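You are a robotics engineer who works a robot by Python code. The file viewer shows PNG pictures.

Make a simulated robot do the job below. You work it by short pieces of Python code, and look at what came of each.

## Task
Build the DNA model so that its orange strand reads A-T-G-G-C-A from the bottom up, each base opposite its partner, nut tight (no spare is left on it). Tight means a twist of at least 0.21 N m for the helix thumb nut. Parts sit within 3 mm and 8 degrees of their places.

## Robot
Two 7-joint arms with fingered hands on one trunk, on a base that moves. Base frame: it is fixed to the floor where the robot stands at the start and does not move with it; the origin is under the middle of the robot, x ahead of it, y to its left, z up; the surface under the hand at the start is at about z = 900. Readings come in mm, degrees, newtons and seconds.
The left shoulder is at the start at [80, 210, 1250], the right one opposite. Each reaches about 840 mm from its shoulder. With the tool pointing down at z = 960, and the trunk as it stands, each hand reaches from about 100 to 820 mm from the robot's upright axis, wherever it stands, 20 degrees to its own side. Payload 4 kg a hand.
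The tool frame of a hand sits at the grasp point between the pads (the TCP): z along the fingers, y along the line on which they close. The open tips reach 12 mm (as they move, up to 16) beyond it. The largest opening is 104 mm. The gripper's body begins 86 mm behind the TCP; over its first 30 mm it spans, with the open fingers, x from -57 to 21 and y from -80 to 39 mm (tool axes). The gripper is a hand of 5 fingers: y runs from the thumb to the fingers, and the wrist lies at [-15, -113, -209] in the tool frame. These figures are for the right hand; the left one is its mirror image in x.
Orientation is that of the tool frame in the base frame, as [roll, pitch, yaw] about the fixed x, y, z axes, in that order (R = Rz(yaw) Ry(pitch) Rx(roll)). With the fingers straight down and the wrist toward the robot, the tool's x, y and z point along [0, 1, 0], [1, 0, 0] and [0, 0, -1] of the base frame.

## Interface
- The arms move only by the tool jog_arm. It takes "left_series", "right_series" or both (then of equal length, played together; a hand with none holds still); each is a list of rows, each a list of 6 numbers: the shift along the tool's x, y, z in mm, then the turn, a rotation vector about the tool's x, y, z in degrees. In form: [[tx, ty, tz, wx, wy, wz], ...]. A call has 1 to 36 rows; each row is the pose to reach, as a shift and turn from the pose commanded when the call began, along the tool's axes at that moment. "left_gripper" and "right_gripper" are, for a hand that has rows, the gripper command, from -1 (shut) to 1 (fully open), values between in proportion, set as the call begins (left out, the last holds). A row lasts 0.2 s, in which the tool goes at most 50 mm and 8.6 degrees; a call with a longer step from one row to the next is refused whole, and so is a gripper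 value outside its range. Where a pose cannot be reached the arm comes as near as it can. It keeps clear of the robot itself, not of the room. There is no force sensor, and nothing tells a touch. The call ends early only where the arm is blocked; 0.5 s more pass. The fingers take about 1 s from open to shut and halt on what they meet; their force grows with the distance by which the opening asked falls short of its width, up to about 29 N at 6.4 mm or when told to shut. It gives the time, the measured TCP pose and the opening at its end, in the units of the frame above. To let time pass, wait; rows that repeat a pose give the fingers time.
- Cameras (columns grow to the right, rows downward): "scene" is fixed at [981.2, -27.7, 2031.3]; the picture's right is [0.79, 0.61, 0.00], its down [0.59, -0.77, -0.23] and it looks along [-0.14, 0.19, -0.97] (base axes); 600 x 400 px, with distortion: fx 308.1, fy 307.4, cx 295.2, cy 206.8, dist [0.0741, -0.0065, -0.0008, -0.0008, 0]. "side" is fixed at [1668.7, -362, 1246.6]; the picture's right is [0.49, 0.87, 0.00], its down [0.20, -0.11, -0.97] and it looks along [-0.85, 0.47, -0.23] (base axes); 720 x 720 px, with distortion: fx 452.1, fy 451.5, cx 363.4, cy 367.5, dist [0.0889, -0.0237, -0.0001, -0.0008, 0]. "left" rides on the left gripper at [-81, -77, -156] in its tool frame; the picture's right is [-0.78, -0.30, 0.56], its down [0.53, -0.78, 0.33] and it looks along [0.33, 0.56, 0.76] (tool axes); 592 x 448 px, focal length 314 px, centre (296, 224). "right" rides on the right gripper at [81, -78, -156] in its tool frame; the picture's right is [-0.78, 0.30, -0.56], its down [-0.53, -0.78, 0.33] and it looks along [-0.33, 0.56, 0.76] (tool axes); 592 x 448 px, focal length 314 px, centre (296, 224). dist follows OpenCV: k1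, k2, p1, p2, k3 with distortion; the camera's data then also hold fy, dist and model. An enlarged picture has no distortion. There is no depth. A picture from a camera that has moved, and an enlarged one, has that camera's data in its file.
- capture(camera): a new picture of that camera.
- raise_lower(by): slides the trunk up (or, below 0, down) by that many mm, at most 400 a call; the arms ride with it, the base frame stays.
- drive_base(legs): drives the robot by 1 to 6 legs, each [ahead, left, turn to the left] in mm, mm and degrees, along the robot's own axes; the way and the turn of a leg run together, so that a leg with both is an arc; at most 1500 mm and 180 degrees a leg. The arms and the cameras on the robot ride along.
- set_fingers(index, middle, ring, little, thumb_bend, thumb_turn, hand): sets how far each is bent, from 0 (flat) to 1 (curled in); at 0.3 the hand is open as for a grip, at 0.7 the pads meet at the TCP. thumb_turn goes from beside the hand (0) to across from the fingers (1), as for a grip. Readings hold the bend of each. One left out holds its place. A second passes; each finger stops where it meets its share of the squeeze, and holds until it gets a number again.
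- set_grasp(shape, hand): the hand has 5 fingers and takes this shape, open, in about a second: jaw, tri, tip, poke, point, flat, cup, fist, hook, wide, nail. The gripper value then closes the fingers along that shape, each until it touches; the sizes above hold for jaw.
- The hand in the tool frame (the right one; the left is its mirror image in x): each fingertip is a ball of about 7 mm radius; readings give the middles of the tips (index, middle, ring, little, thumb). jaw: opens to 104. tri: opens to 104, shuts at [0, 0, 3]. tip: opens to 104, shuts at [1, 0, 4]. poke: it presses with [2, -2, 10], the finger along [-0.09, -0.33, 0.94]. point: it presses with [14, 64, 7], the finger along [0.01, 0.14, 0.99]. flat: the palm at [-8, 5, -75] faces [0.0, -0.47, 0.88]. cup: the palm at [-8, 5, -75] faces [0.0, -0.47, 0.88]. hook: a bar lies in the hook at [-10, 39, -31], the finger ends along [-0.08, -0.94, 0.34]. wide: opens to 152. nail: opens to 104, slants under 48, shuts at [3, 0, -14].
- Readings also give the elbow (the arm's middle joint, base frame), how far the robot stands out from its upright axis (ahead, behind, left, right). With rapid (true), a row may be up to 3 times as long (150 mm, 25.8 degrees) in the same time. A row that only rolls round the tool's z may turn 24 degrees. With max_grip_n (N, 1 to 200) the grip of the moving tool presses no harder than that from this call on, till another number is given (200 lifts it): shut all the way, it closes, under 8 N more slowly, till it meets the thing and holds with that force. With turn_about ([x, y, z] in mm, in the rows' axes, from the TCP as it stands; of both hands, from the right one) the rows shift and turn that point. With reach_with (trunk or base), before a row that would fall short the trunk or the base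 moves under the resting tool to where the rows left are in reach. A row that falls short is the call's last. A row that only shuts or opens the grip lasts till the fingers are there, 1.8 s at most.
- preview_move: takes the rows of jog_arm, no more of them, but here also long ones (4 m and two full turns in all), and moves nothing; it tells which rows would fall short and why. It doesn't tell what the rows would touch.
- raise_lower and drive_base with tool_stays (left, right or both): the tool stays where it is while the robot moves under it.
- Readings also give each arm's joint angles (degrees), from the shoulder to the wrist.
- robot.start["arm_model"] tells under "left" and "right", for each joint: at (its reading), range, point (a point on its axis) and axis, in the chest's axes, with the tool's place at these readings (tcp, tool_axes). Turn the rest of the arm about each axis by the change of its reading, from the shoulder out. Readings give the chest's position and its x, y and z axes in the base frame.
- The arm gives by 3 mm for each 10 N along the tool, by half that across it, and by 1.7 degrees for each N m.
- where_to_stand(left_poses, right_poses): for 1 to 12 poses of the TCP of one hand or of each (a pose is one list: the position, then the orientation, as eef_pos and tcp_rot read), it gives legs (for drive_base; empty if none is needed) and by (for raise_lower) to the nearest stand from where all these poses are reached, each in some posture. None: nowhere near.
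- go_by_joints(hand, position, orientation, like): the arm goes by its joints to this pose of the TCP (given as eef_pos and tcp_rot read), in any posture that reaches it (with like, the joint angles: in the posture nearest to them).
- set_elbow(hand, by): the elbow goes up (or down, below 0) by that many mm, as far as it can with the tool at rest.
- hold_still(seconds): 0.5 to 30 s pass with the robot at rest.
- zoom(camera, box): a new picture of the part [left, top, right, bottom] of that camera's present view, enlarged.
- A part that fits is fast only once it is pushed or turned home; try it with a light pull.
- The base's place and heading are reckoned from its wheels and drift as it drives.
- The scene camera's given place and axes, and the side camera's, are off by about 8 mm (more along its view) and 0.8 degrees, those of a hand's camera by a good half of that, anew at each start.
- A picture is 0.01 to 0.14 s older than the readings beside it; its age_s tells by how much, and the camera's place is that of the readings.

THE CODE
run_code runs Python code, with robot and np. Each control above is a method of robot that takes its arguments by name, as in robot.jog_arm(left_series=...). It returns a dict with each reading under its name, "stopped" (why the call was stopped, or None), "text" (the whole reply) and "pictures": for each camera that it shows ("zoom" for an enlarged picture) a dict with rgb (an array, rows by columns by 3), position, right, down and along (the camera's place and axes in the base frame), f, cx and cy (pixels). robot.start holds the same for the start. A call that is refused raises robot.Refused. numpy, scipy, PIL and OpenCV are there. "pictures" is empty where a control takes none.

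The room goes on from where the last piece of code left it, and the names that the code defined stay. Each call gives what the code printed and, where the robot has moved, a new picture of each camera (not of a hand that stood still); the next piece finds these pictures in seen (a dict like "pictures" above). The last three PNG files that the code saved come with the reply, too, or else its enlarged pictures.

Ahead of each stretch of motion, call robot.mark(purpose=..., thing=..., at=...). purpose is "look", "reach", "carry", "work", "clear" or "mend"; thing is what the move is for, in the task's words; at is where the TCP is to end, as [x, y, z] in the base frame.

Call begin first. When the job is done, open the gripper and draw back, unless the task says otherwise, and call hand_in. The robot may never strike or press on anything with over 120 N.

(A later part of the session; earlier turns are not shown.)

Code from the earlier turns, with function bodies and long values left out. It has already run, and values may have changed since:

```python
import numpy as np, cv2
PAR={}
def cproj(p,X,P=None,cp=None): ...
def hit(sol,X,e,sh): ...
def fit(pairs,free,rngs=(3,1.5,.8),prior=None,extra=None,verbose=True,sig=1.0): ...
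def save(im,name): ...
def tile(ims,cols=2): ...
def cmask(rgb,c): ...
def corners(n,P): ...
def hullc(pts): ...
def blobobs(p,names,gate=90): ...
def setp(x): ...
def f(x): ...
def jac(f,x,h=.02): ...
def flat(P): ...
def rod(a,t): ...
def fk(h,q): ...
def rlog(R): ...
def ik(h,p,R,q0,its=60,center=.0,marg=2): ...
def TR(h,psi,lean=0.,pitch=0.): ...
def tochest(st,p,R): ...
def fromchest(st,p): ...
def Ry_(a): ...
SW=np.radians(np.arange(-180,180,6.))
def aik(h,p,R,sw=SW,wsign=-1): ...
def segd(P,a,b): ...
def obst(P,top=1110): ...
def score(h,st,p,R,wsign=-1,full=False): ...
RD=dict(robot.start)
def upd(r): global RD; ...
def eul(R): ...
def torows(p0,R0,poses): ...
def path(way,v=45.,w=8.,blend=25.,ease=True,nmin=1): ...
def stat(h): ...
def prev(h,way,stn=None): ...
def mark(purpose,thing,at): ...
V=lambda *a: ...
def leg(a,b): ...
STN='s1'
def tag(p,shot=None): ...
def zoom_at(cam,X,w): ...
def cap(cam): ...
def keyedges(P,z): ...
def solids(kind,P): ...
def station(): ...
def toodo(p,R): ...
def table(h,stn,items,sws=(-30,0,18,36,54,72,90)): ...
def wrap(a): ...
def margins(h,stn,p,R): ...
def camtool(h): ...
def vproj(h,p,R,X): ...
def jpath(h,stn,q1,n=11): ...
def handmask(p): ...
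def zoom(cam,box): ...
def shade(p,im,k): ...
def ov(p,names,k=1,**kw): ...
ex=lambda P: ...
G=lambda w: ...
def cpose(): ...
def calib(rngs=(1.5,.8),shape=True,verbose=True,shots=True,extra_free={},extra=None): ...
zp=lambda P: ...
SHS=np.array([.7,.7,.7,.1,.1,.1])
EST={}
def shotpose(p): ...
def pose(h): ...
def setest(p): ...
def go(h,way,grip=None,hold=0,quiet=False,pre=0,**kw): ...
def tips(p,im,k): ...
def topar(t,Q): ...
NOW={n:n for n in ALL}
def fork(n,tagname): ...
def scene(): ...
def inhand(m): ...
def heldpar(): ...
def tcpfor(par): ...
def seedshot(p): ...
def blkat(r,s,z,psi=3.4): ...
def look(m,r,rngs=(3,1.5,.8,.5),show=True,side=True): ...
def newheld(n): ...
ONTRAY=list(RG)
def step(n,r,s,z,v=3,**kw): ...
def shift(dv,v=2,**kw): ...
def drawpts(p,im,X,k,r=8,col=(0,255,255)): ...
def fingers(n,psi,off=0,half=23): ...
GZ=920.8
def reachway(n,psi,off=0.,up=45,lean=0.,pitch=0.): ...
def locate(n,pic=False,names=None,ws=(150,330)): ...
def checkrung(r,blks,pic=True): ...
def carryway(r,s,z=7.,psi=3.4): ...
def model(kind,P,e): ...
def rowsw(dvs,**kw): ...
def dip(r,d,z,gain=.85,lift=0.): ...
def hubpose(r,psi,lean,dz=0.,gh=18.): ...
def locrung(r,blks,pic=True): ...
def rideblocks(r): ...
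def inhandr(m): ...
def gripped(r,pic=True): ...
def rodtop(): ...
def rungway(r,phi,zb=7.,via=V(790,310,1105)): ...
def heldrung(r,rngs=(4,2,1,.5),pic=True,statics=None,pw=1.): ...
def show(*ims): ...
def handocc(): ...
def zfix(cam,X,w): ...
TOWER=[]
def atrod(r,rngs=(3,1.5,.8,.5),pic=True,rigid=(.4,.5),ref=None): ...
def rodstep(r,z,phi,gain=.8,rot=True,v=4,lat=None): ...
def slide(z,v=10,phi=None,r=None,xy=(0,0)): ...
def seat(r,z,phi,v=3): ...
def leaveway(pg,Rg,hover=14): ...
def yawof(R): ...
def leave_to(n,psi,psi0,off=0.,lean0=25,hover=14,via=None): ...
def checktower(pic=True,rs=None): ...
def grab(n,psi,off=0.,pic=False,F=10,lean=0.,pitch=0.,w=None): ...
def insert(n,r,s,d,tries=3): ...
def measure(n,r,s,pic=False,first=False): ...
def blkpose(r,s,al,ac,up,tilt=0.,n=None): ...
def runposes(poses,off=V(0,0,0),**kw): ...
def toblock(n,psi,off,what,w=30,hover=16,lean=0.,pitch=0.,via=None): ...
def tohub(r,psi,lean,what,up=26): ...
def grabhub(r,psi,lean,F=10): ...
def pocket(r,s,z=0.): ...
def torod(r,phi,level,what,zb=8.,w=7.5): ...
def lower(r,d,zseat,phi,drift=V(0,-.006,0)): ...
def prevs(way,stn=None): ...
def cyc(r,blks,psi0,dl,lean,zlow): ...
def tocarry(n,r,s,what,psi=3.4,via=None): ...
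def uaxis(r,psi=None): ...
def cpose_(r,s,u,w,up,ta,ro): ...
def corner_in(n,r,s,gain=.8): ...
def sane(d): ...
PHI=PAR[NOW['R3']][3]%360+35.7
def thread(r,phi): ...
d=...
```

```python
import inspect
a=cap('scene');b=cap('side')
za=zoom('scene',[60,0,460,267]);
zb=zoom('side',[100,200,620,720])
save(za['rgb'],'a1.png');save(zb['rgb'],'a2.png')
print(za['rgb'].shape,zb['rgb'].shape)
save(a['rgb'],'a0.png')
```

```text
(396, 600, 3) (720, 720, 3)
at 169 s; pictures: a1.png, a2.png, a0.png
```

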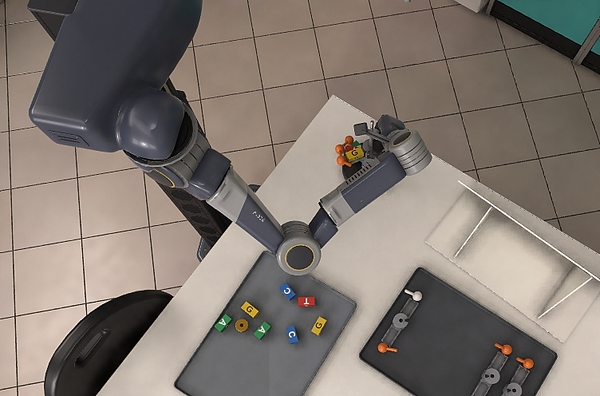

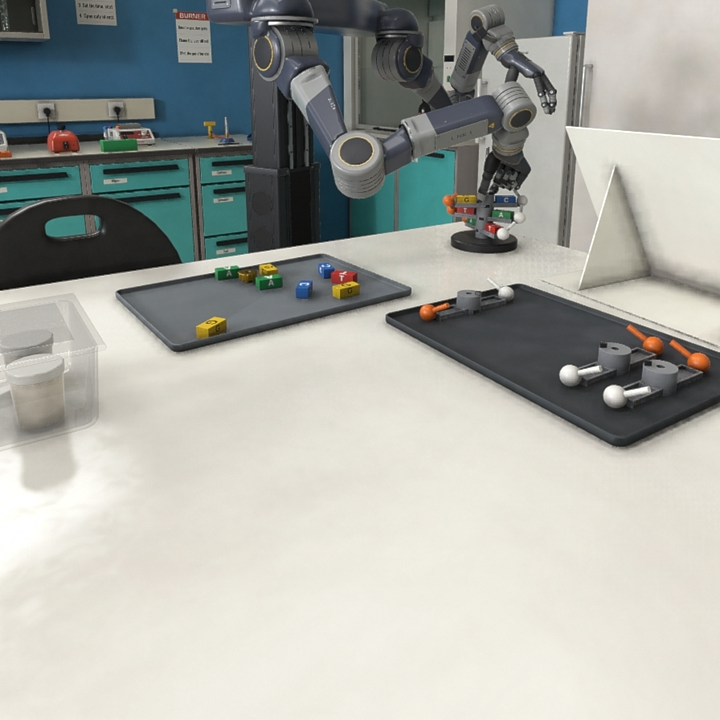

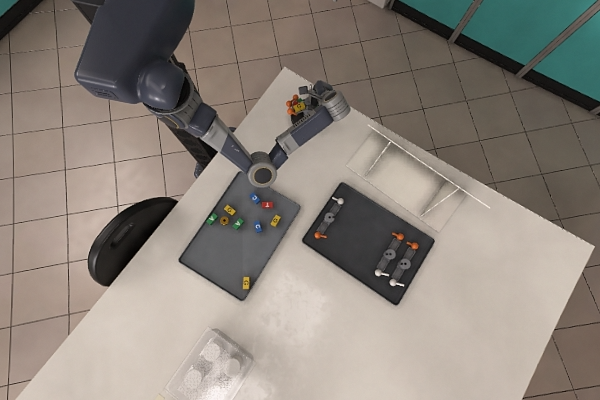

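```python
p0,R0=pose('right');print(p0,yawof(R0),station())
xi=R0[:,0].copy();xi[2]=0;xi/=np.linalg.norm(xi)
p1=p0+[0,0,28]-xi*8;p2=p0+[0,0,52]-xi*70
WAY=[(p1,R0,15),(p2,R0,35),(V(810,390,1050),TR('right',45,22)),(V(980,260,1000),TR('right',-40,25))]
print(p2,prevs(WAY),len(path([(p0,R0)]+WAY)))
S60=(305,312,60,1250)
for st in (station(),(298,300,43,1290),(305,312,60,1290),S60):
    table('right',st,[('over',V(980,260,1000),TR('right',-40,25))],sws=(0,18,36,54))
for st in ((305,312,60,1290),S60):
  print(st)
  table('right',st,[('R5',*hubpose('R5',-45,25)),('R6',*hubpose('R6',-53,32))],sws=(0,18,36))
```

```text
[ 637.56  502.94 1007.31] 114.9497955584145 (np.float64(293.42007178406453), np.float64(287.035273145328), np.float64(26.98500243717465), 1290.2)
[ 701.19  532.12 1059.31] every row is in reach 25
over
    sw 0 m 35 cl 63 [  9  30   0  88 -20 -79  63] [ 587  175 1021]
    sw 18 m 32 cl 74 [ 31  34 -32  88  -9 -83  76] [ 611  111 1032]
    sw 36 m 31 cl 104 [ 46  43 -57  88   3 -83  88] [ 639   54 1063]
    sw 54 m 33 cl 137 [ 53  54 -74  88  14 -81 101] [ 667   12 1110]
over
    sw 0 m 33 cl 45 [ 33  22   0 101 -14 -81  55] [ 590  214 1004]
    sw 18 m 31 cl 57 [ 65  27 -41 101  -5 -84  69] [ 607  140 1015]
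    sw 36 m 26 cl 90 [ 81  38 -66 101   5 -83  83] [ 629   74 1048]
    sw 54 m 20 cl 137 [ 87  51 -81 101  15 -81  97] [ 654   24 1100]
over
    sw 0 m 33 cl 38 [ 64  16   0 108  -5 -81  44] [593 269 997]
    sw 18 m 3 cl 50 [104  23 -49 108   3 -81  58] [ 592  190 1008]
    sw 36 m -11 cl 84 [119  36 -72 108  11 -79  73] [ 600  119 1042]
    sw 54 m -15 cl 134 [123  50 -86 108  19 -76  88] [ 615   61 1095]
over
    sw 0 m 25 cl 6 [ 64  22   0 111  -5 -89  43] [622 267 965]
    sw 18 m 10 cl 18 [ 97  28 -41 111   5 -89  58] [620 188 977]
    sw 36 m -6 cl 54 [113  39 -65 111  15 -87  72] [ 623  115 1013]
    sw 54 m -12 cl 110 [119  53 -79 111  24 -82  86] [ 632   58 1068]
(305, 312, 60, 1290)
R5
    sw 0 m 44 cl 99 [ 63  50   0  41 -12 -49  55] [ 744  262 1082]
    sw 18 m 36 cl 122 [ 71  51 -22  41   0 -50  63] [ 744  224 1088]
    sw 36 m 29 cl 138 [ 78  55 -43  41  11 -49  72] [ 748  189 1104]
R6
    sw 0 m 5 cl 117 [ 62  65   0  12 -23 -33  77] [ 791  266 1145]
    sw 18 m 5 cl 126 [ 64  65 -19  12  -8 -33  80] [ 791  251 1147]
    sw 36 m 5 cl 126 [ 65  66 -37  12   7 -33  84] [ 793  236 1154]
(305, 312, 60, 1250)
R5
    sw 0 m 44 cl 89 [ 63  51   0  47 -11 -56  53] [ 749  262 1047]
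    sw 18 m 35 cl 95 [ 72  53 -22  47   1 -56  62] [ 749  220 1054]
    sw 36 m 27 cl 114 [ 79  57 -43  47  13 -55  70] [ 752  181 1073]
R6
    sw 0 m 21 cl 98 [ 62  63   0  22 -19 -41  72] [ 787  266 1098]
    sw 18 m 21 cl 112 [ 65  64 -19  22  -5 -42  77] [ 787  242 1101]
    sw 36 m 21 cl 123 [ 69  66 -38  22   9 -42  82] [ 789  221 1112]
at 169 s; pictures: scene, side
```

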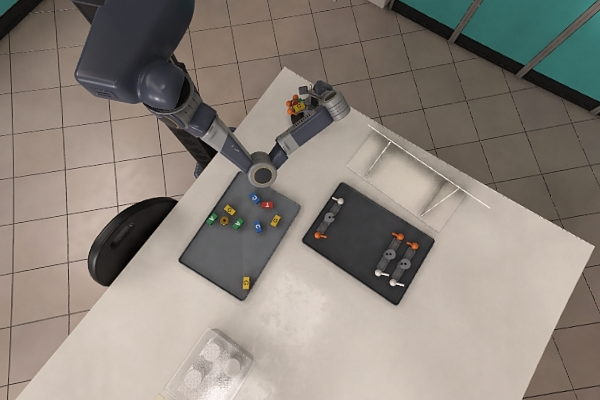

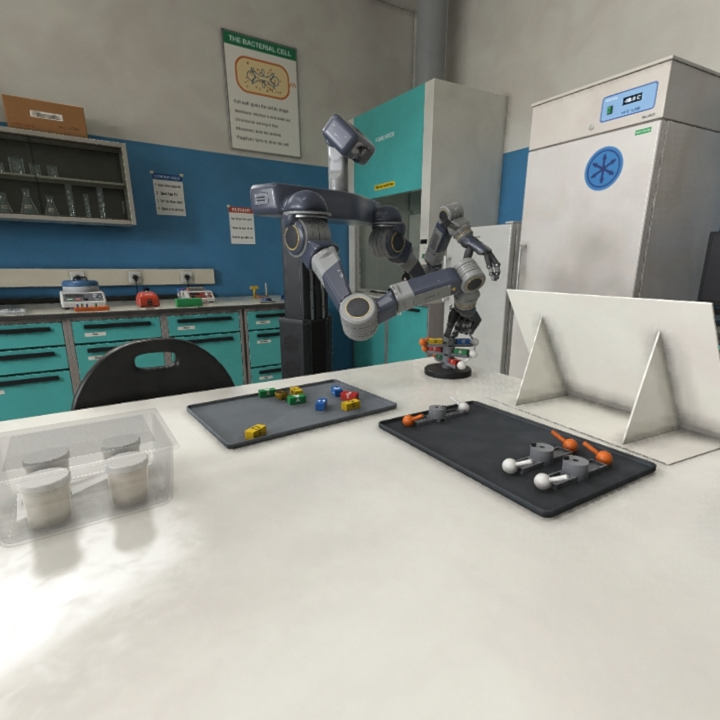

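```python
WAY=[(p1,R0,15),(p2,R0,35),(V(830,380,1050),TR('right',40,22)),(V(1040,250,1000),TR('right',-42,25))]
t=prevs(WAY);print(t,len(path([(p0,R0)]+WAY)))
if t.startswith('every'):
    mark('clear','third rung',p2);go('right',WAY,grip=G(46),pre=2);TOWER.append('R4')
    cap('side');cap('scene');checktower(rs=['R2','R3','R4'])
```

```text
every row is in reach 26
right t 176.3 tcp [1040.  250. 1000.] psi -42.0 w 46.2 q [ 36  46 -42  74   0 -76  82] elb [ 657   93 1070] chest [293.2, 286.7, 1292.5]
   rows 28 reading-target [ 0.69  1.53 -0.6 ] [ 0.37 -0.33  0.09]
stand [-0.3   0.17]
R2 off [ 0.05  0.15 31.92] yaw 168.8 [-0.46 -0.47] [('A4', array([ 0.5, -0.1, -0.1])), ('T3', array([ 0.9, -0.5, -0.6]))]
R3 off [ 0.12  0.23 58.24] yaw 205.2 [-0.17 -0.5 ] [('T2', array([-0. ,  0.3,  0.3])), ('A3', array([ 0.6, -0.2, -0.3]))]
R4 off [-0.39  0.23 85.22] yaw 241.4 [-0.34 -1.31] [('G3', array([ 0.1, -0.1,  0.4])), ('C3', array([-0.4, -0.2, -0.5]))]
at 176 s; pictures: scene, right, side, v225.png
```

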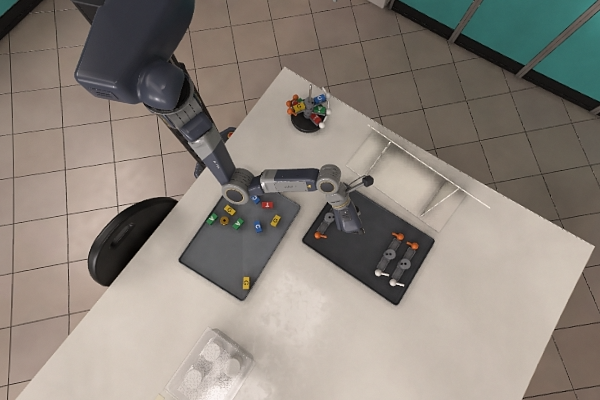

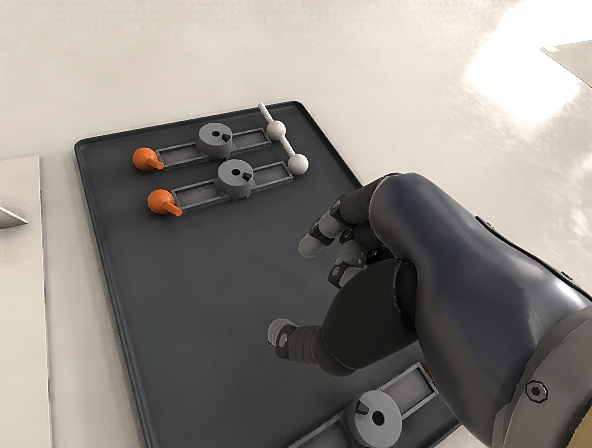

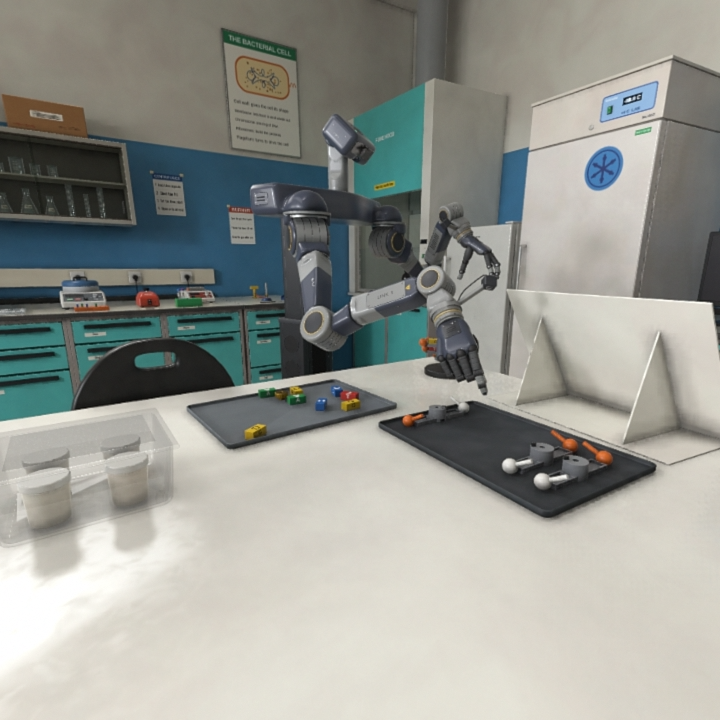

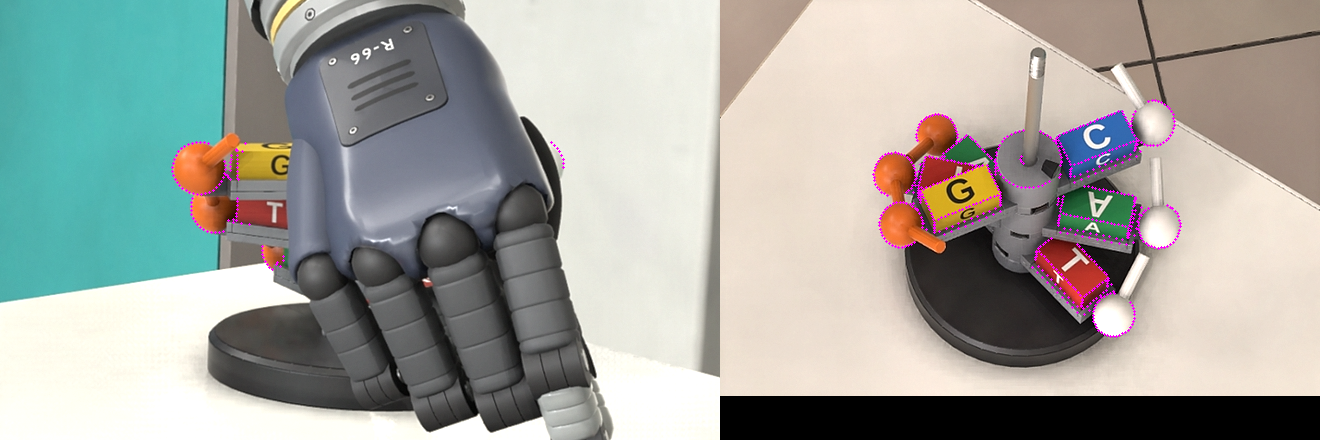

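```python
s=station();L=leg(s,(304,315,60));print(s,L)
mark('reach','rung at the far end of the tray',hubpose('R5',-45,25)[0])
r=upd(robot.drive_base(legs=[L],tool_stays='right'));print(r['text'][:600]);stat('right');print(station())
```

```text
(np.float64(295.4151795749463), np.float64(285.72777748462283), np.float64(26.98500243717465), 1292.5) [26.7433213580047, 15.54149102388047, 33.01499756282535]
t: 181.3
left_eef_pos: [211.0, 798.6, 1173.5]
left_tcp_rot: [-180.0, 0.1, 149.9]
left_width: 103.5
left_shape: jaw
left_bend: [0.3, 0.3, 0.3, 0.3, 0.3, 0.97]
left_fingertips: [[-5.5, 58.1, 2.9], [11.0, 58.8, 2.8], [27.2, 60.5, -0.1], [42.9, 56.6, -18.9], [0.3, -59.3, 1.0]]
left_joint angles: [-101.8, -66.5, 134.1, 125.9, 70.6, -107.2, 26.6]
left_elbow: [-54.2, 659.1, 1159.8]
right_eef_pos: [1037.7, 253.8, 999.2]
right_tcp_rot: [-179.8, -25.3, 48.3]
right_width: 46.2
right_shape: tip
right_bend: [0.52, 0.93, 0.95, 0.96, 0.51, 1.0]
right_fingertips: [[1.7, 30.2, 4.7], [-7.9, -4.0, -47.0], [-24.6
right t 181.3 tcp [1039.79  250.03  999.2 ] psi -41.8 w 46.2 q [ 86  29 -28  94   2 -77  55] elb [ 633  213 1022] chest [297.8, 315.7, 1292.1]
(np.float64(300.12396697947753), np.float64(314.71031224573244), np.float64(59.58500243717465), 1292.1)
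at 181 s; pictures: scene, left, side
```

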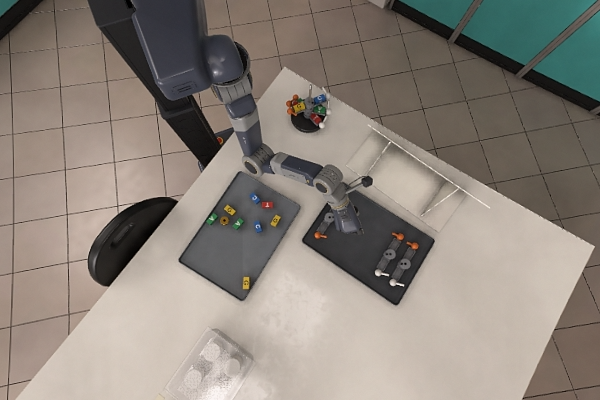

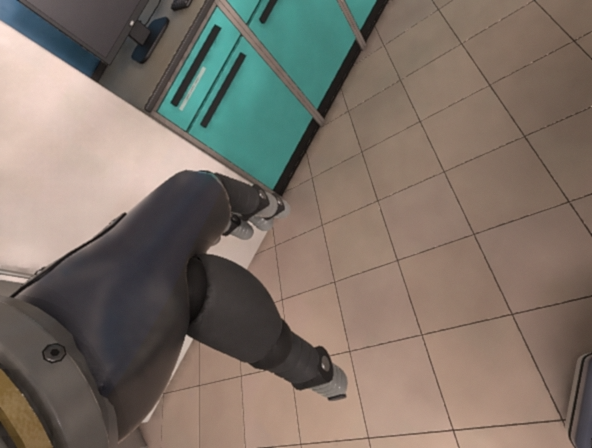

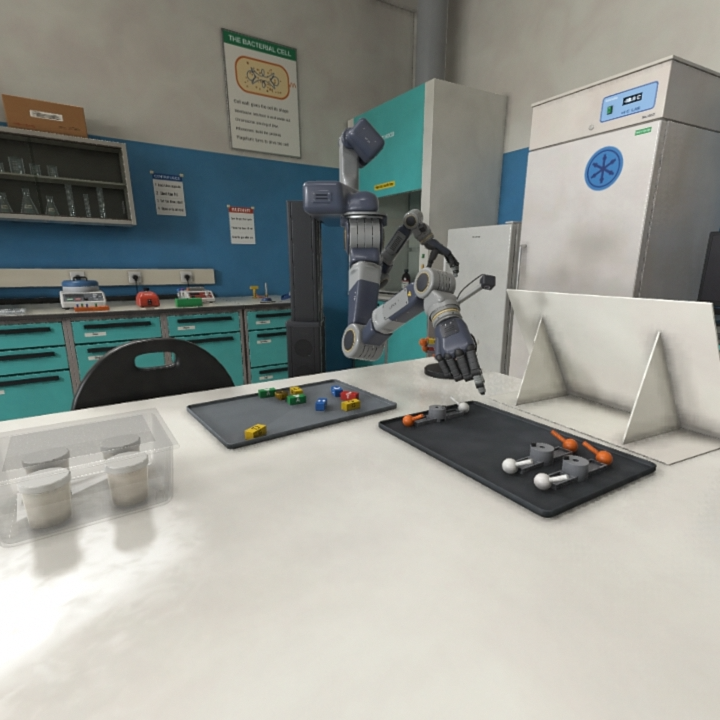

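```python
print(RD['robot x, y, heading'],RD['stopped'])
def restation(name,names,Xs,ws):
    global STN
    old=PAR[STN].copy();PAR[name]=old.copy();STN=name;EST['t']=None
    cap('right');ps=[zoom_at('right',X,w) for X,w in zip(Xs,ws)]+[zoom('right',[0,0,592,448])]
    seedshot(ps[0]);k=ps[0]['shot'];sd0=PAR[k].copy();e0,R0=pose('right')
    M,SD=fit([(p,names,scene()) for p in ps],{k:list(range(6))},rngs=(6,4,2,1,.5),prior={k:(sd0,SHS*V(6,6,3,2,2,4))},verbose=False)
    pt,Rt=shotpose(ps[0]);print('tcp true-est',pt-e0,np.degrees(rlog(Rt@R0.T)),'sd',SD[k],'med',np.median(np.abs(np.concatenate([m['r']*m['mm'] for m in M]))).round(3))
    return ps,pt,Rt,e0,R0
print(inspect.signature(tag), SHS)
ps,pt,Rt,e0,R0=restation('s2',[NOW[q] for q in ONTRAY],[V(1220,240,915),V(949,217,915)],[220,250])
show(ov(ps[0],scene(),gain=1.4),ov(ps[2],scene(),gain=1.4))
```

```text
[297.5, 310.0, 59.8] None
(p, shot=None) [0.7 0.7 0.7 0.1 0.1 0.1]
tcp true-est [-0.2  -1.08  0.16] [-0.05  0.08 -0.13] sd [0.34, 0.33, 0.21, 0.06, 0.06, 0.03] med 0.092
at 181 s; pictures: v226.png
```

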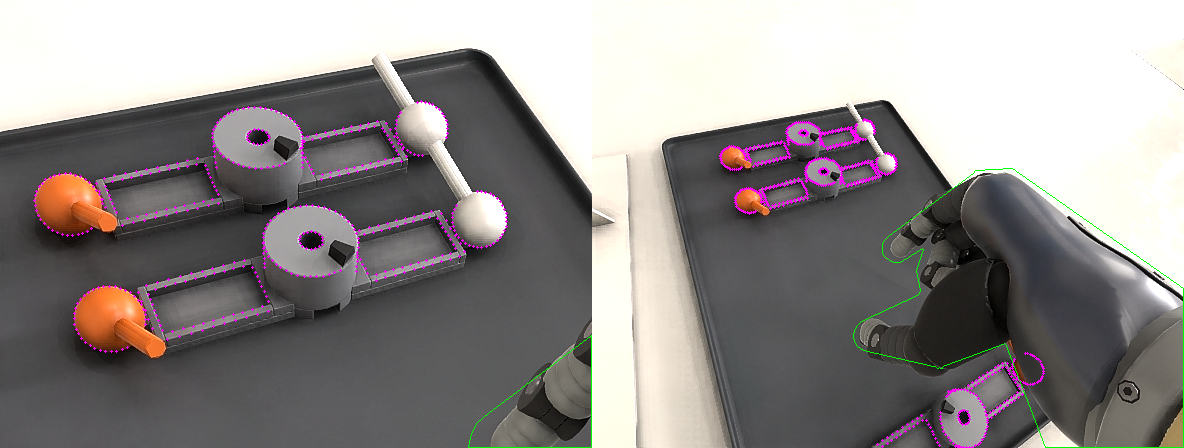

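```python
setest(ps[0])
print(PAR['rung'])
p0,R0=pose('right')
cap('side');z=zoom_at('side',p0+[0,0,30],90);save(z['rgb'],'a1.png')
for f in RD['right_fingertips']: print(f,cproj(z,p0+R0@np.array(f))[0])
st=station()
for ch in (1292,1270,1250):
  for nm,psi,lean in (('R5',-40,23),('R5',-45,25),('R6',-40,25),('R6',-45,25),('R6',-53,25),('R6',-60,25),('R6',-45,30),('R6',-53,30),('R6',-60,30),('R6',-53,35)):
    p,R=hubpose(nm,psi,lean);r=score('right',(*st[:3],ch),p,R,-1,True)
    print(ch,nm,psi,lean,None if r is None else r[1][30].round(),prevs([(p,R)],(*st[:3],ch))[:40])
```

```text
[17.97 26.    4.39 13.51 64.55  7.86 20.89 61.53 10.61 77.08 11.18 11.9 ]
[1.7, 30.2, 4.7] [372.99 532.47]
[-7.9, -4.0, -47.0] [249.94 317.79]
[-24.6, -6.7, -54.6] [173.56 312.59]
[-36.9, -8.8, -62.0] [115.17 302.14]
[0.0, -31.0, 3.7] [358.02 463.04]
1292 R5 -40 23 [ 63.  53.   0.  37.  -8. -48.  47.] every row is in reach
1292 R5 -45 25 [ 63.  51.  -0.  39. -12. -48.  55.] every row is in reach
1292 R6 -40 25 None right hand would fall short: row 1 (row 
1292 R6 -45 25 None right hand would fall short: row 1 (row 
1292 R6 -53 25 None right hand would fall short: row 1 (row 
1292 R6 -60 25 None right hand would fall short: row 1 (row 
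1292 R6 -45 30 None every row is in reach
1292 R6 -53 30 None every row is in reach
1292 R6 -60 30 None every row is in reach
1292 R6 -53 35 [ 62.  65.  -0.  10. -22. -28.  78.] every row is in reach
1270 R5 -40 23 [ 63.  53.   0.  40.  -8. -51.  46.] every row is in reach
1270 R5 -45 25 [ 63.  52.   0.  42. -11. -51.  54.] every row is in reach
1270 R6 -40 25 None every row is in reach
1270 R6 -45 25 None every row is in reach
1270 R6 -53 25 None every row is in reach
1270 R6 -60 25 None right hand would fall short: row 1 (row 
1270 R6 -45 30 [ 63.  69.  -0.   9. -11. -32.  58.] every row is in reach
1270 R6 -53 30 [ 61.  69.   0.   9. -23. -35.  76.] every row is in reach
1270 R6 -60 30 [ 59.  71.  -0.   5. -33. -37.  91.] every row is in reach
1270 R6 -53 35 [ 62.  63.   0.  18. -19. -34.  74.] every row is in reach
1250 R5 -40 23 [ 63.  54.   0.  43.  -7. -55.  46.] every row is in reach
1250 R5 -45 25 [ 63.  53.   0.  44. -11. -55.  53.] every row is in reach
1250 R6 -40 25 [ 63.  74.   0.   5.  -8. -36.  50.] every row is in reach
1250 R6 -45 25 [ 62.  73.   0.   6. -15. -37.  60.] every row is in reach
1250 R6 -53 25 [ 60.  75.   0.   2. -26. -39.  76.] every row is in reach
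1250 R6 -60 25 None every row is in reach
1250 R6 -45 30 [ 63.  68.   0.  15. -10. -37.  57.] every row is in reach
1250 R6 -53 30 [ 61.  68.   0.  15. -21. -40.  73.] every row is in reach
1250 R6 -60 30 [ 59.  69.   0.  12. -30. -42.  86.] every row is in reach
1250 R6 -53 35 [ 62.  63.   0.  22. -17. -38.  72.] every row is in reach
at 181 s; pictures: scene, side, a1.png
```

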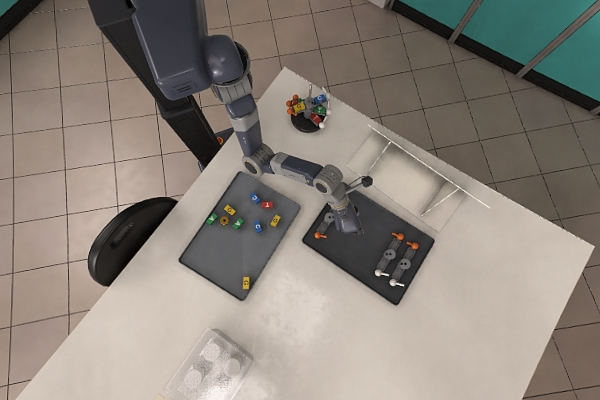

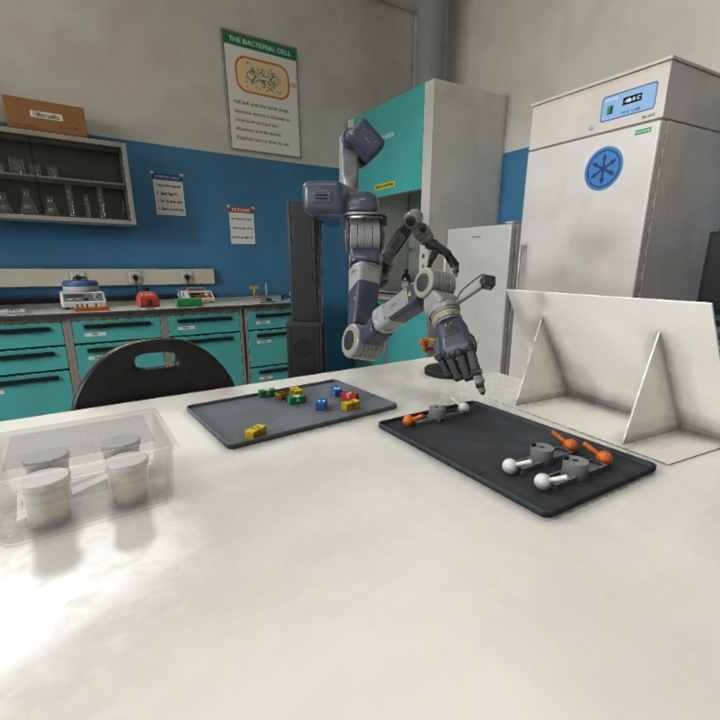

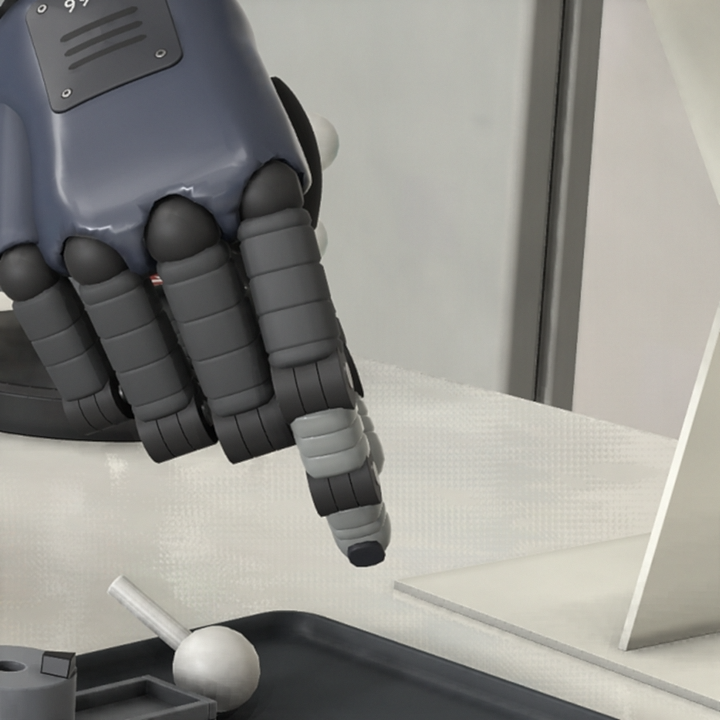

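```python
def best(stn,p,R):
    r=score('right',stn,p,R,-1,True)
    if r is None: return 'out'
    sc,q,E,m,cl=r;ok=np.where(cl>20)[0]
    if not len(ok): return 'collide'
    i=ok[np.argmax(np.minimum(m[ok],25)-np.abs(np.degrees(SW[ok]))*.02)];return 'm%d sw%d cl%d %s E%s'%(m[i],np.degrees(SW[i]),cl[i],q[i].round().astype(int),E[i].round().astype(int))
for ch in (1290,1340,1390):
    S=(293,287,27,ch);print('chest',ch)
    for n,psi in (('G4',36.4),('G2',8.9),('C2',55.3),('C2',-124.7),('C1',79),('C1',-101),('A2',-2.2),('T1',-51.2)):
        print('  ',n,psi,best(S,V(*PAR[n][:2],GZ),TR('right',psi)))
    for x in (949,1015,1075):
        for y in (190,272): print('  pocket',x,y,best(S,V(x,y,925),TR('right',3.4)))
        print('  hub',x,best(S,V(x,232,927),TR('right',-34,22)))
    for psi,lean in ((149,22),(185,22),(185,15),(46,22)):
        for z in (1135,1040): print('  tower',psi,lean,z,best(S,V(637,502,z),TR('right',psi,lean)))
```

```text
chest 1290
   G4 36.4 m25 sw-96 cl171 [  46   77  104   58  -53  -90 -122] E[ 742   56 1226]
   G2 8.9 m33 sw-6 cl33 [-49   5  98 114  14 -82 -30] E[446 166 991]
   C2 55.3 m17 sw-102 cl171 [  17   81  118   99  -58  -97 -153] E[ 749  200 1255]
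   C2 -124.7 m25 sw-59 cl30 [-25  52  88  92 -89 -89  85] E[ 589  332 1105]
   C1 79 m6 sw132 cl160 [  98  100 -140  112  148  -24  -99] E[ 541 -148 1357]
   C1 -101 m26 sw-54 cl86 [-68  45 105 113 -80 -89  77] E[ 421  346 1081]
   A2 -2.2 m21 sw-24 cl59 [-35  23 125 123  15 -93 -63] E[ 504  252 1017]
   T1 -51.2 m25 sw-42 cl108 [-81  36 115 121 -53 -70  34] E[ 384  300 1051]
  pocket 949 190 m41 sw0 cl50 [ 22  25   0  86  -1 -74   2] E[ 565  143 1009]
  pocket 949 272 m41 sw0 cl56 [ 10  27   0  82  -9 -73  14] E[ 573  169 1014]
  hub 949 m45 sw0 cl41 [ 13  19   0  90 -15 -69  56] E[ 534  152 1000]
  pocket 1015 190 m46 sw0 cl78 [ 23  36   0  69  -1 -68   1] E[ 620  146 1036]
  pocket 1015 272 m47 sw0 cl85 [ 12  39   0  65  -7 -67  12] E[ 626  177 1044]
  hub 1015 m50 sw0 cl63 [ 15  30   0  74 -14 -64  55] E[ 590  161 1021]
  pocket 1075 190 m54 sw0 cl117 [ 23  48   0  49   0 -60   1] E[ 669  148 1076]
  pocket 1075 272 m54 sw0 cl128 [ 14  51   0  44  -7 -59  11] E[ 674  183 1086]
  hub 1075 m56 sw0 cl94 [ 17  42   0  56 -14 -58  55] E[ 640  166 1053]
  tower 149 22 1135 m20 sw96 cl125 [  5  96 -93  57 139 -95 -61] E[ 743  225 1323]
  tower 149 22 1040 m25 sw90 cl54 [  5  84 -93  56 129 -90 -65] E[ 743  226 1259]
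  tower 185 22 1135 m3 sw132 cl148 [ -17  107 -129   40  160 -111 -101] E[ 675  318 1388]
  tower 185 22 1040 m11 sw126 cl73 [ -16   95 -126   39  151 -104 -103] E[ 686  326 1328]
  tower 185 15 1135 m9 sw119 cl154 [  -9  106 -116   48  152 -106  -99] E[ 700  287 1381]
  tower 185 15 1040 m16 sw114 cl76 [  -9   94 -114   48  142  -99 -102] E[ 712  293 1321]
  tower 46 22 1135 m26 sw54 cl147 [ 24  64 -63 117  52 -88  64] E[ 725  131 1151]
  tower 46 22 1040 m25 sw18 cl55 [ 11  26 -44 116  23 -90  35] E[ 575  152 1013]
chest 1340
   G4 36.4 m26 sw0 cl70 [ 76  40   0  52  37 -89 -85] E[ 576   -2 1098]
   G2 8.9 m27 sw-12 cl88 [-67  10 120 108  13 -73 -38] E[ 437  196 1047]
   C2 55.3 m18 sw-96 cl171 [  17   72  119   93  -49  -96 -151] E[ 739  201 1255]
   C2 -124.7 m25 sw-54 cl57 [-25  44  88  86 -81 -89  92] E[ 570  310 1124]
   C1 79 m5 sw126 cl158 [  99   89 -141  105  135  -24  -94] E[ 537 -157 1349]
   C1 -101 m26 sw-48 cl104 [-74  37 111 107 -72 -88  85] E[ 405  314 1106]
   A2 -2.2 m20 sw-54 cl74 [-13  43 127 116   4 -88 -93] E[ 611  284 1129]
   T1 -51.2 m23 sw-48 cl130 [-82  39 124 114 -52 -59  36] E[ 378  312 1112]
  pocket 949 190 m50 sw0 cl95 [ 22  21   0  80  -1 -65   2] E[ 549  142 1053]
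  pocket 949 272 m50 sw0 cl100 [ 10  24   0  76  -9 -65  15] E[ 559  164 1058]
  hub 949 m54 sw0 cl88 [ 13  16   0  84 -17 -60  58] E[ 520  149 1046]
  pocket 1015 190 m55 sw0 cl121 [ 23  34   0  63  -1 -60   1] E[ 608  145 1080]
  pocket 1015 272 m56 sw0 cl129 [ 12  37   0  59  -8 -59  13] E[ 616  175 1087]
  hub 1015 m59 sw0 cl107 [ 15  28   0  68 -16 -56  57] E[ 579  158 1066]
  pocket 1075 190 m50 sw0 cl162 [ 23  47   0  42   0 -52   1] E[ 663  148 1120]
  pocket 1075 272 m42 sw0 cl134 [ 14  50   0  36  -8 -50  13] E[ 670  182 1132]
  hub 1075 m61 sw0 cl140 [ 17  40   0  49 -16 -50  58] E[ 634  165 1098]
  tower 149 22 1135 m24 sw96 cl125 [  5  91 -96  58 136 -91 -64] E[ 745  226 1349]
  tower 149 22 1040 m25 sw84 cl54 [  4  76 -90  53 121 -89 -68] E[ 735  229 1269]
  tower 185 22 1135 m7 sw126 cl148 [ -15  100 -125   40  153 -107 -101] E[ 686  319 1404]
  tower 185 22 1040 m13 sw126 cl73 [ -18   89 -128   35  149 -101 -106] E[ 682  334 1347]
  tower 185 15 1135 m14 sw119 cl154 [  -9  101 -118   49  150 -101 -102] E[ 705  291 1407]
  tower 185 15 1040 m19 sw114 cl76 [ -10   89 -116   45  140  -95 -105] E[ 709  300 1342]
  tower 46 22 1135 m27 sw42 cl143 [ 23  48 -63 117  39 -88  55] E[ 677  129 1134]
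  tower 46 22 1040 m31 sw0 cl69 [-26  12   0 113  13 -84  18] E[ 484  167 1042]
chest 1390
   G4 36.4 m31 sw0 cl95 [ 76  40   0  43  37 -81 -91] E[ 575   -1 1148]
   G2 8.9 m27 sw-24 cl150 [-57  19 119 100  12 -65 -52] E[ 452  239 1109]
   C2 55.3 m21 sw-90 cl171 [  16   62  119   85  -41  -94 -149] E[ 721  201 1260]
   C2 -124.7 m26 sw-48 cl90 [-24  37  86  78 -74 -88  99] E[ 555  286 1149]
   C1 79 m6 sw-6 cl121 [ -69    6  132   97   31 -108 -109] E[ 439  175 1093]
   C1 -101 m27 sw-42 cl119 [-79  31 115  99 -65 -87  94] E[ 396  282 1136]
   A2 -2.2 m15 sw-54 cl86 [-15  41 132 107   8 -81 -96] E[ 601  282 1171]
   T1 -51.2 m18 sw-54 cl128 [-80  40 129 105 -53 -48  38] E[ 385  323 1169]
  pocket 949 190 m59 sw0 cl142 [ 22  20   0  73  -1 -55   2] E[ 540  141 1101]
  pocket 949 272 m59 sw0 cl138 [ 10  23   0  69 -10 -56  17] E[ 551  162 1105]
  hub 949 m63 sw0 cl136 [ 13  14   0  76 -18 -51  62] E[ 513  147 1095]
  pocket 1015 190 m64 sw0 cl168 [ 23  33   0  55  -1 -50   1] E[ 603  145 1127]
  pocket 1015 272 m63 sw0 cl134 [ 12  36   0  50  -9 -50  15] E[ 612  174 1135]
  hub 1015 m67 sw0 cl156 [ 15  27   0  59 -18 -47  61] E[ 575  158 1114]
  pocket 1075 190 m35 sw0 cl176 [ 23  47   0  31  -1 -42   1] E[ 666  148 1173]
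  pocket 1075 272 m24 sw0 cl134 [ 14  51   0  25  -9 -40  15] E[ 675  184 1187]
  hub 1075 m46 sw0 cl157 [ 17  41   0  39 -19 -40  62] E[ 636  166 1149]
  tower 149 22 1135 m25 sw90 cl125 [  5  83 -94  56 128 -90 -66] E[ 742  227 1357]
  tower 149 22 1040 m26 sw78 cl54 [  2  69 -87  48 113 -89 -72] E[ 720  233 1281]
  tower 185 22 1135 m11 sw126 cl148 [ -16   95 -126   39  151 -104 -103] E[ 686  326 1426]
  tower 185 22 1040 m15 sw126 cl73 [ -21   82 -128   28  148 -100 -110] E[ 672  343 1361]
  tower 185 15 1135 m16 sw114 cl154 [  -9   94 -114   48  142  -98 -102] E[ 711  293 1418]
  tower 185 15 1040 m22 sw114 cl76 [ -12   83 -118   39  138  -93 -109] E[ 701  309 1361]
  tower 46 22 1135 m26 sw18 cl133 [ 12  25 -45 115  23 -89  35] E[ 572  149 1112]
  tower 46 22 1040 m41 sw0 cl72 [-26   6   0 108  13 -73  16] E[ 465  143 1090]
at 181 s; pictures: none, as the robot has not moved
```

```python
ph,Rh=hubpose('R5',-43,25,20);mark('reach','rung at the far end of the tray',hubpose('R5',-43,25)[0])
way=[(ph+[0,0,14],Rh),(ph,Rh,12)];t=prevs(way);print(t)
go('right',way)
locrung('R5',[]);print(PAR[NOW['R5']])
```

```text
every row is in reach
right t 183.5 tcp [1195.22  239.11  946.22] psi -43.0 w 46.2 q [ 73  53 -26  42   5 -51  60] elb [ 740  216 1099] chest [299.6, 315.9, 1290.8]
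   rows 7 reading-target [ 0.43  1.04 -4.02] [-0.01  0.13  0.03]
tcp true-est [ 0.48  0.07 -3.53] rung moved [-0.04  0.05 -0.01]
[1196.19  240.25  905.05   93.35    0.      0.  ]
at 184 s; pictures: scene, right, side, v228.png
```

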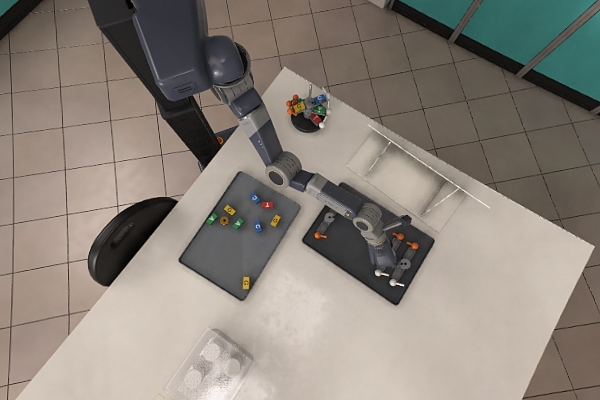

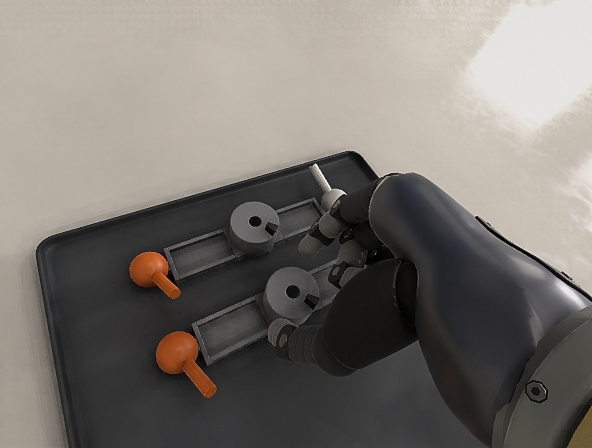

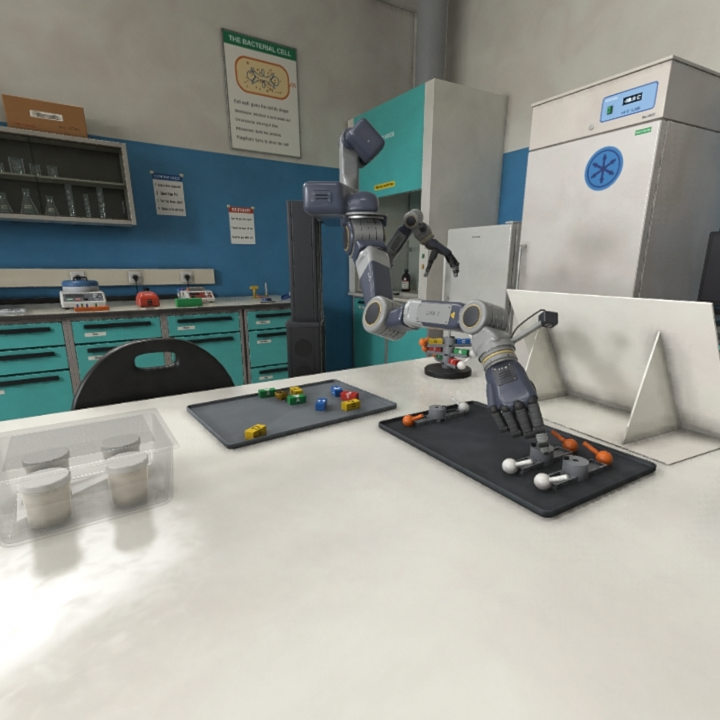

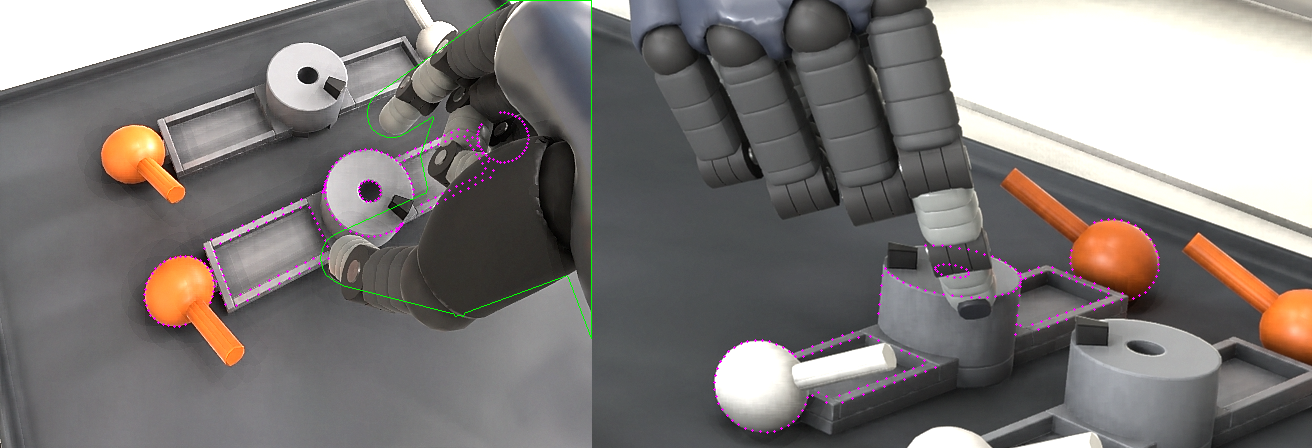

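```python
grabhub('R5',-43,25)
```

```text
32.9 [-0.5, 20.0, 4.1] [-0.4, -24.3, 2.5]
tcp true-est [0.88 0.28 1.82] rung moved [-0.74  0.11  0.06 -1.58 -0.03 -0.32] [0.07, 0.07, 0.06, 0.05, 0.05, 0.21]
in hand: hub axis passes tool point [-1.91 -1.14  4.55] axis [ 0.42 -0.   -0.91]
at 185 s; pictures: scene, right, side, v230.png
```

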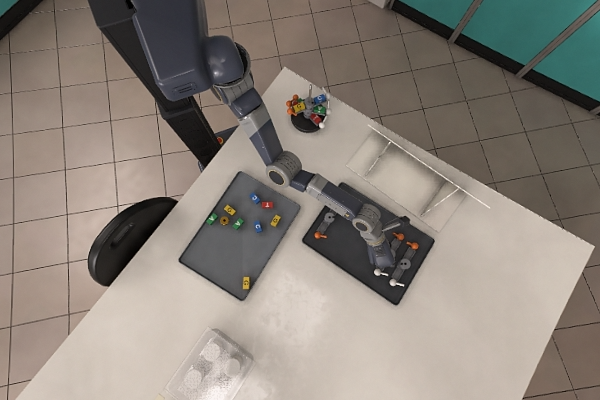

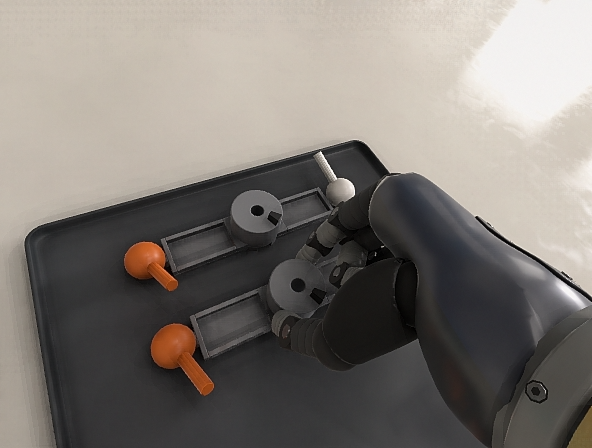

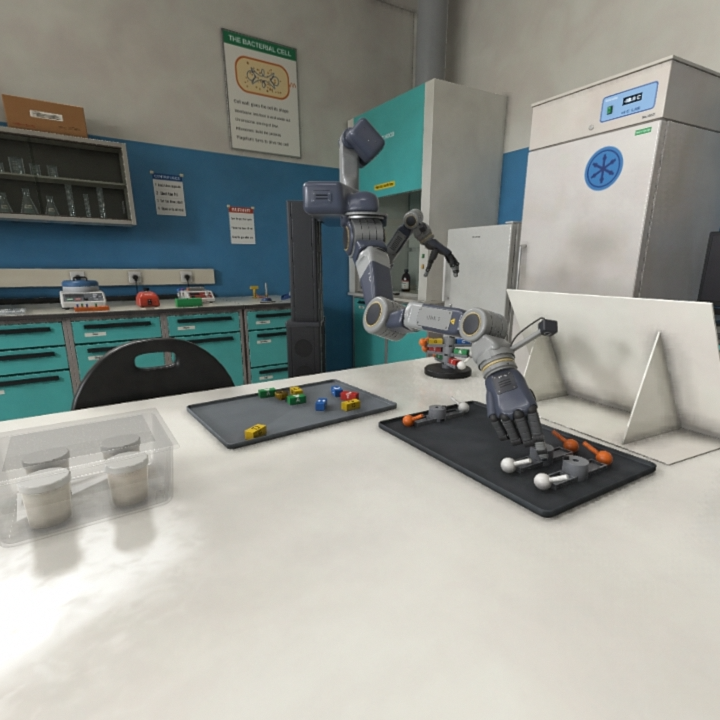

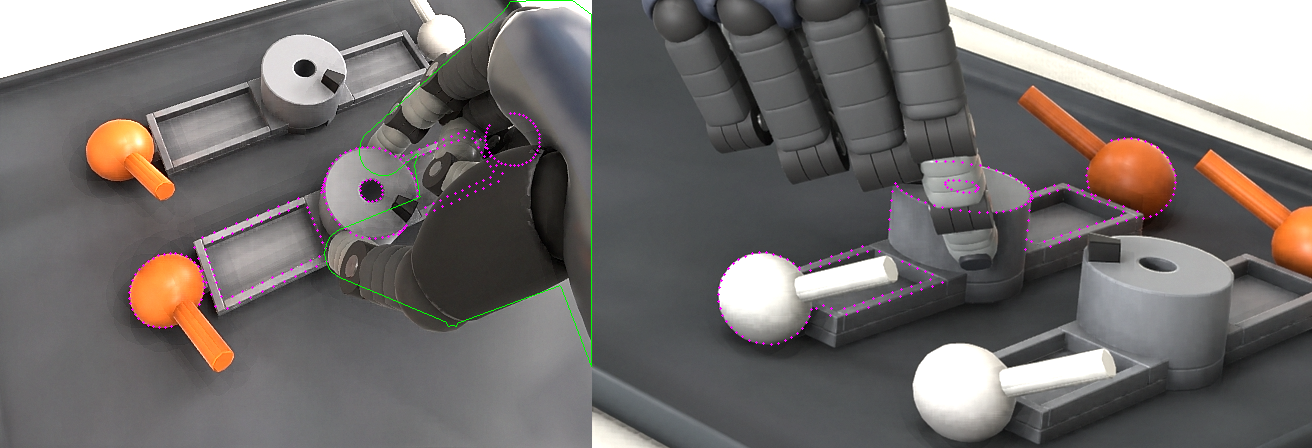

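```python
def toslot(r,xy,what,up=8):
    c=PAR[NOW[r]].copy();P=lambda x,y,z,yaw: tcpfor(np.array([x,y,z,yaw,0,0]))
    way=[(*P(c[0]-3,c[1],905.05+26,c[3]),14),(*P(xy[0]+10,xy[1],905.05+28,93.3),40),(*P(*xy,905.05+up,93.3),12)]
    fin=P(*xy,905.05,93.3);t=prevs(way+[fin]);print(t);table('right',station(),[('fin',*fin)],sws=(0,18))
    if t.startswith('every'):
        mark('carry',what,fin[0]);go('right',way);heldrung(r)
toslot('R5',(1018,229),'empty rung, to the near slot of its tray')
```

```text
every row is in reach
fin
    sw 0 m 39 cl 40 [ 68  17   0  91  -3 -65  42] [592 265 998]
    sw 18 m 3 cl 50 [103  22 -46  91   3 -65  56] [ 587  194 1008]
right t 187.9 tcp [1018.76  228.1   935.98] psi -41.5 w 32.0 q [ 90  19 -27  93   1 -67  49] elb [ 589  227 1001] chest [298.7, 314.6, 1291.4]
   rows 10 reading-target [-2.75  0.33  1.52] [ 0.19 -0.29  0.07]
tcp true-est [-2.1  -1.14  1.22] rung [1016.51  227.76  914.14   92.99    0.11   -0.76] vs expected [-1.49 -1.24  1.09 -0.31  0.11 -0.76] [0.09, 0.07, 0.06, 0.06, 0.06, 0.23]
in hand: hub axis passes tool point [-1.85 -0.79  4.72] axis [ 0.41 -0.01 -0.91]
at 188 s; pictures: scene, right, side, v232.png
```

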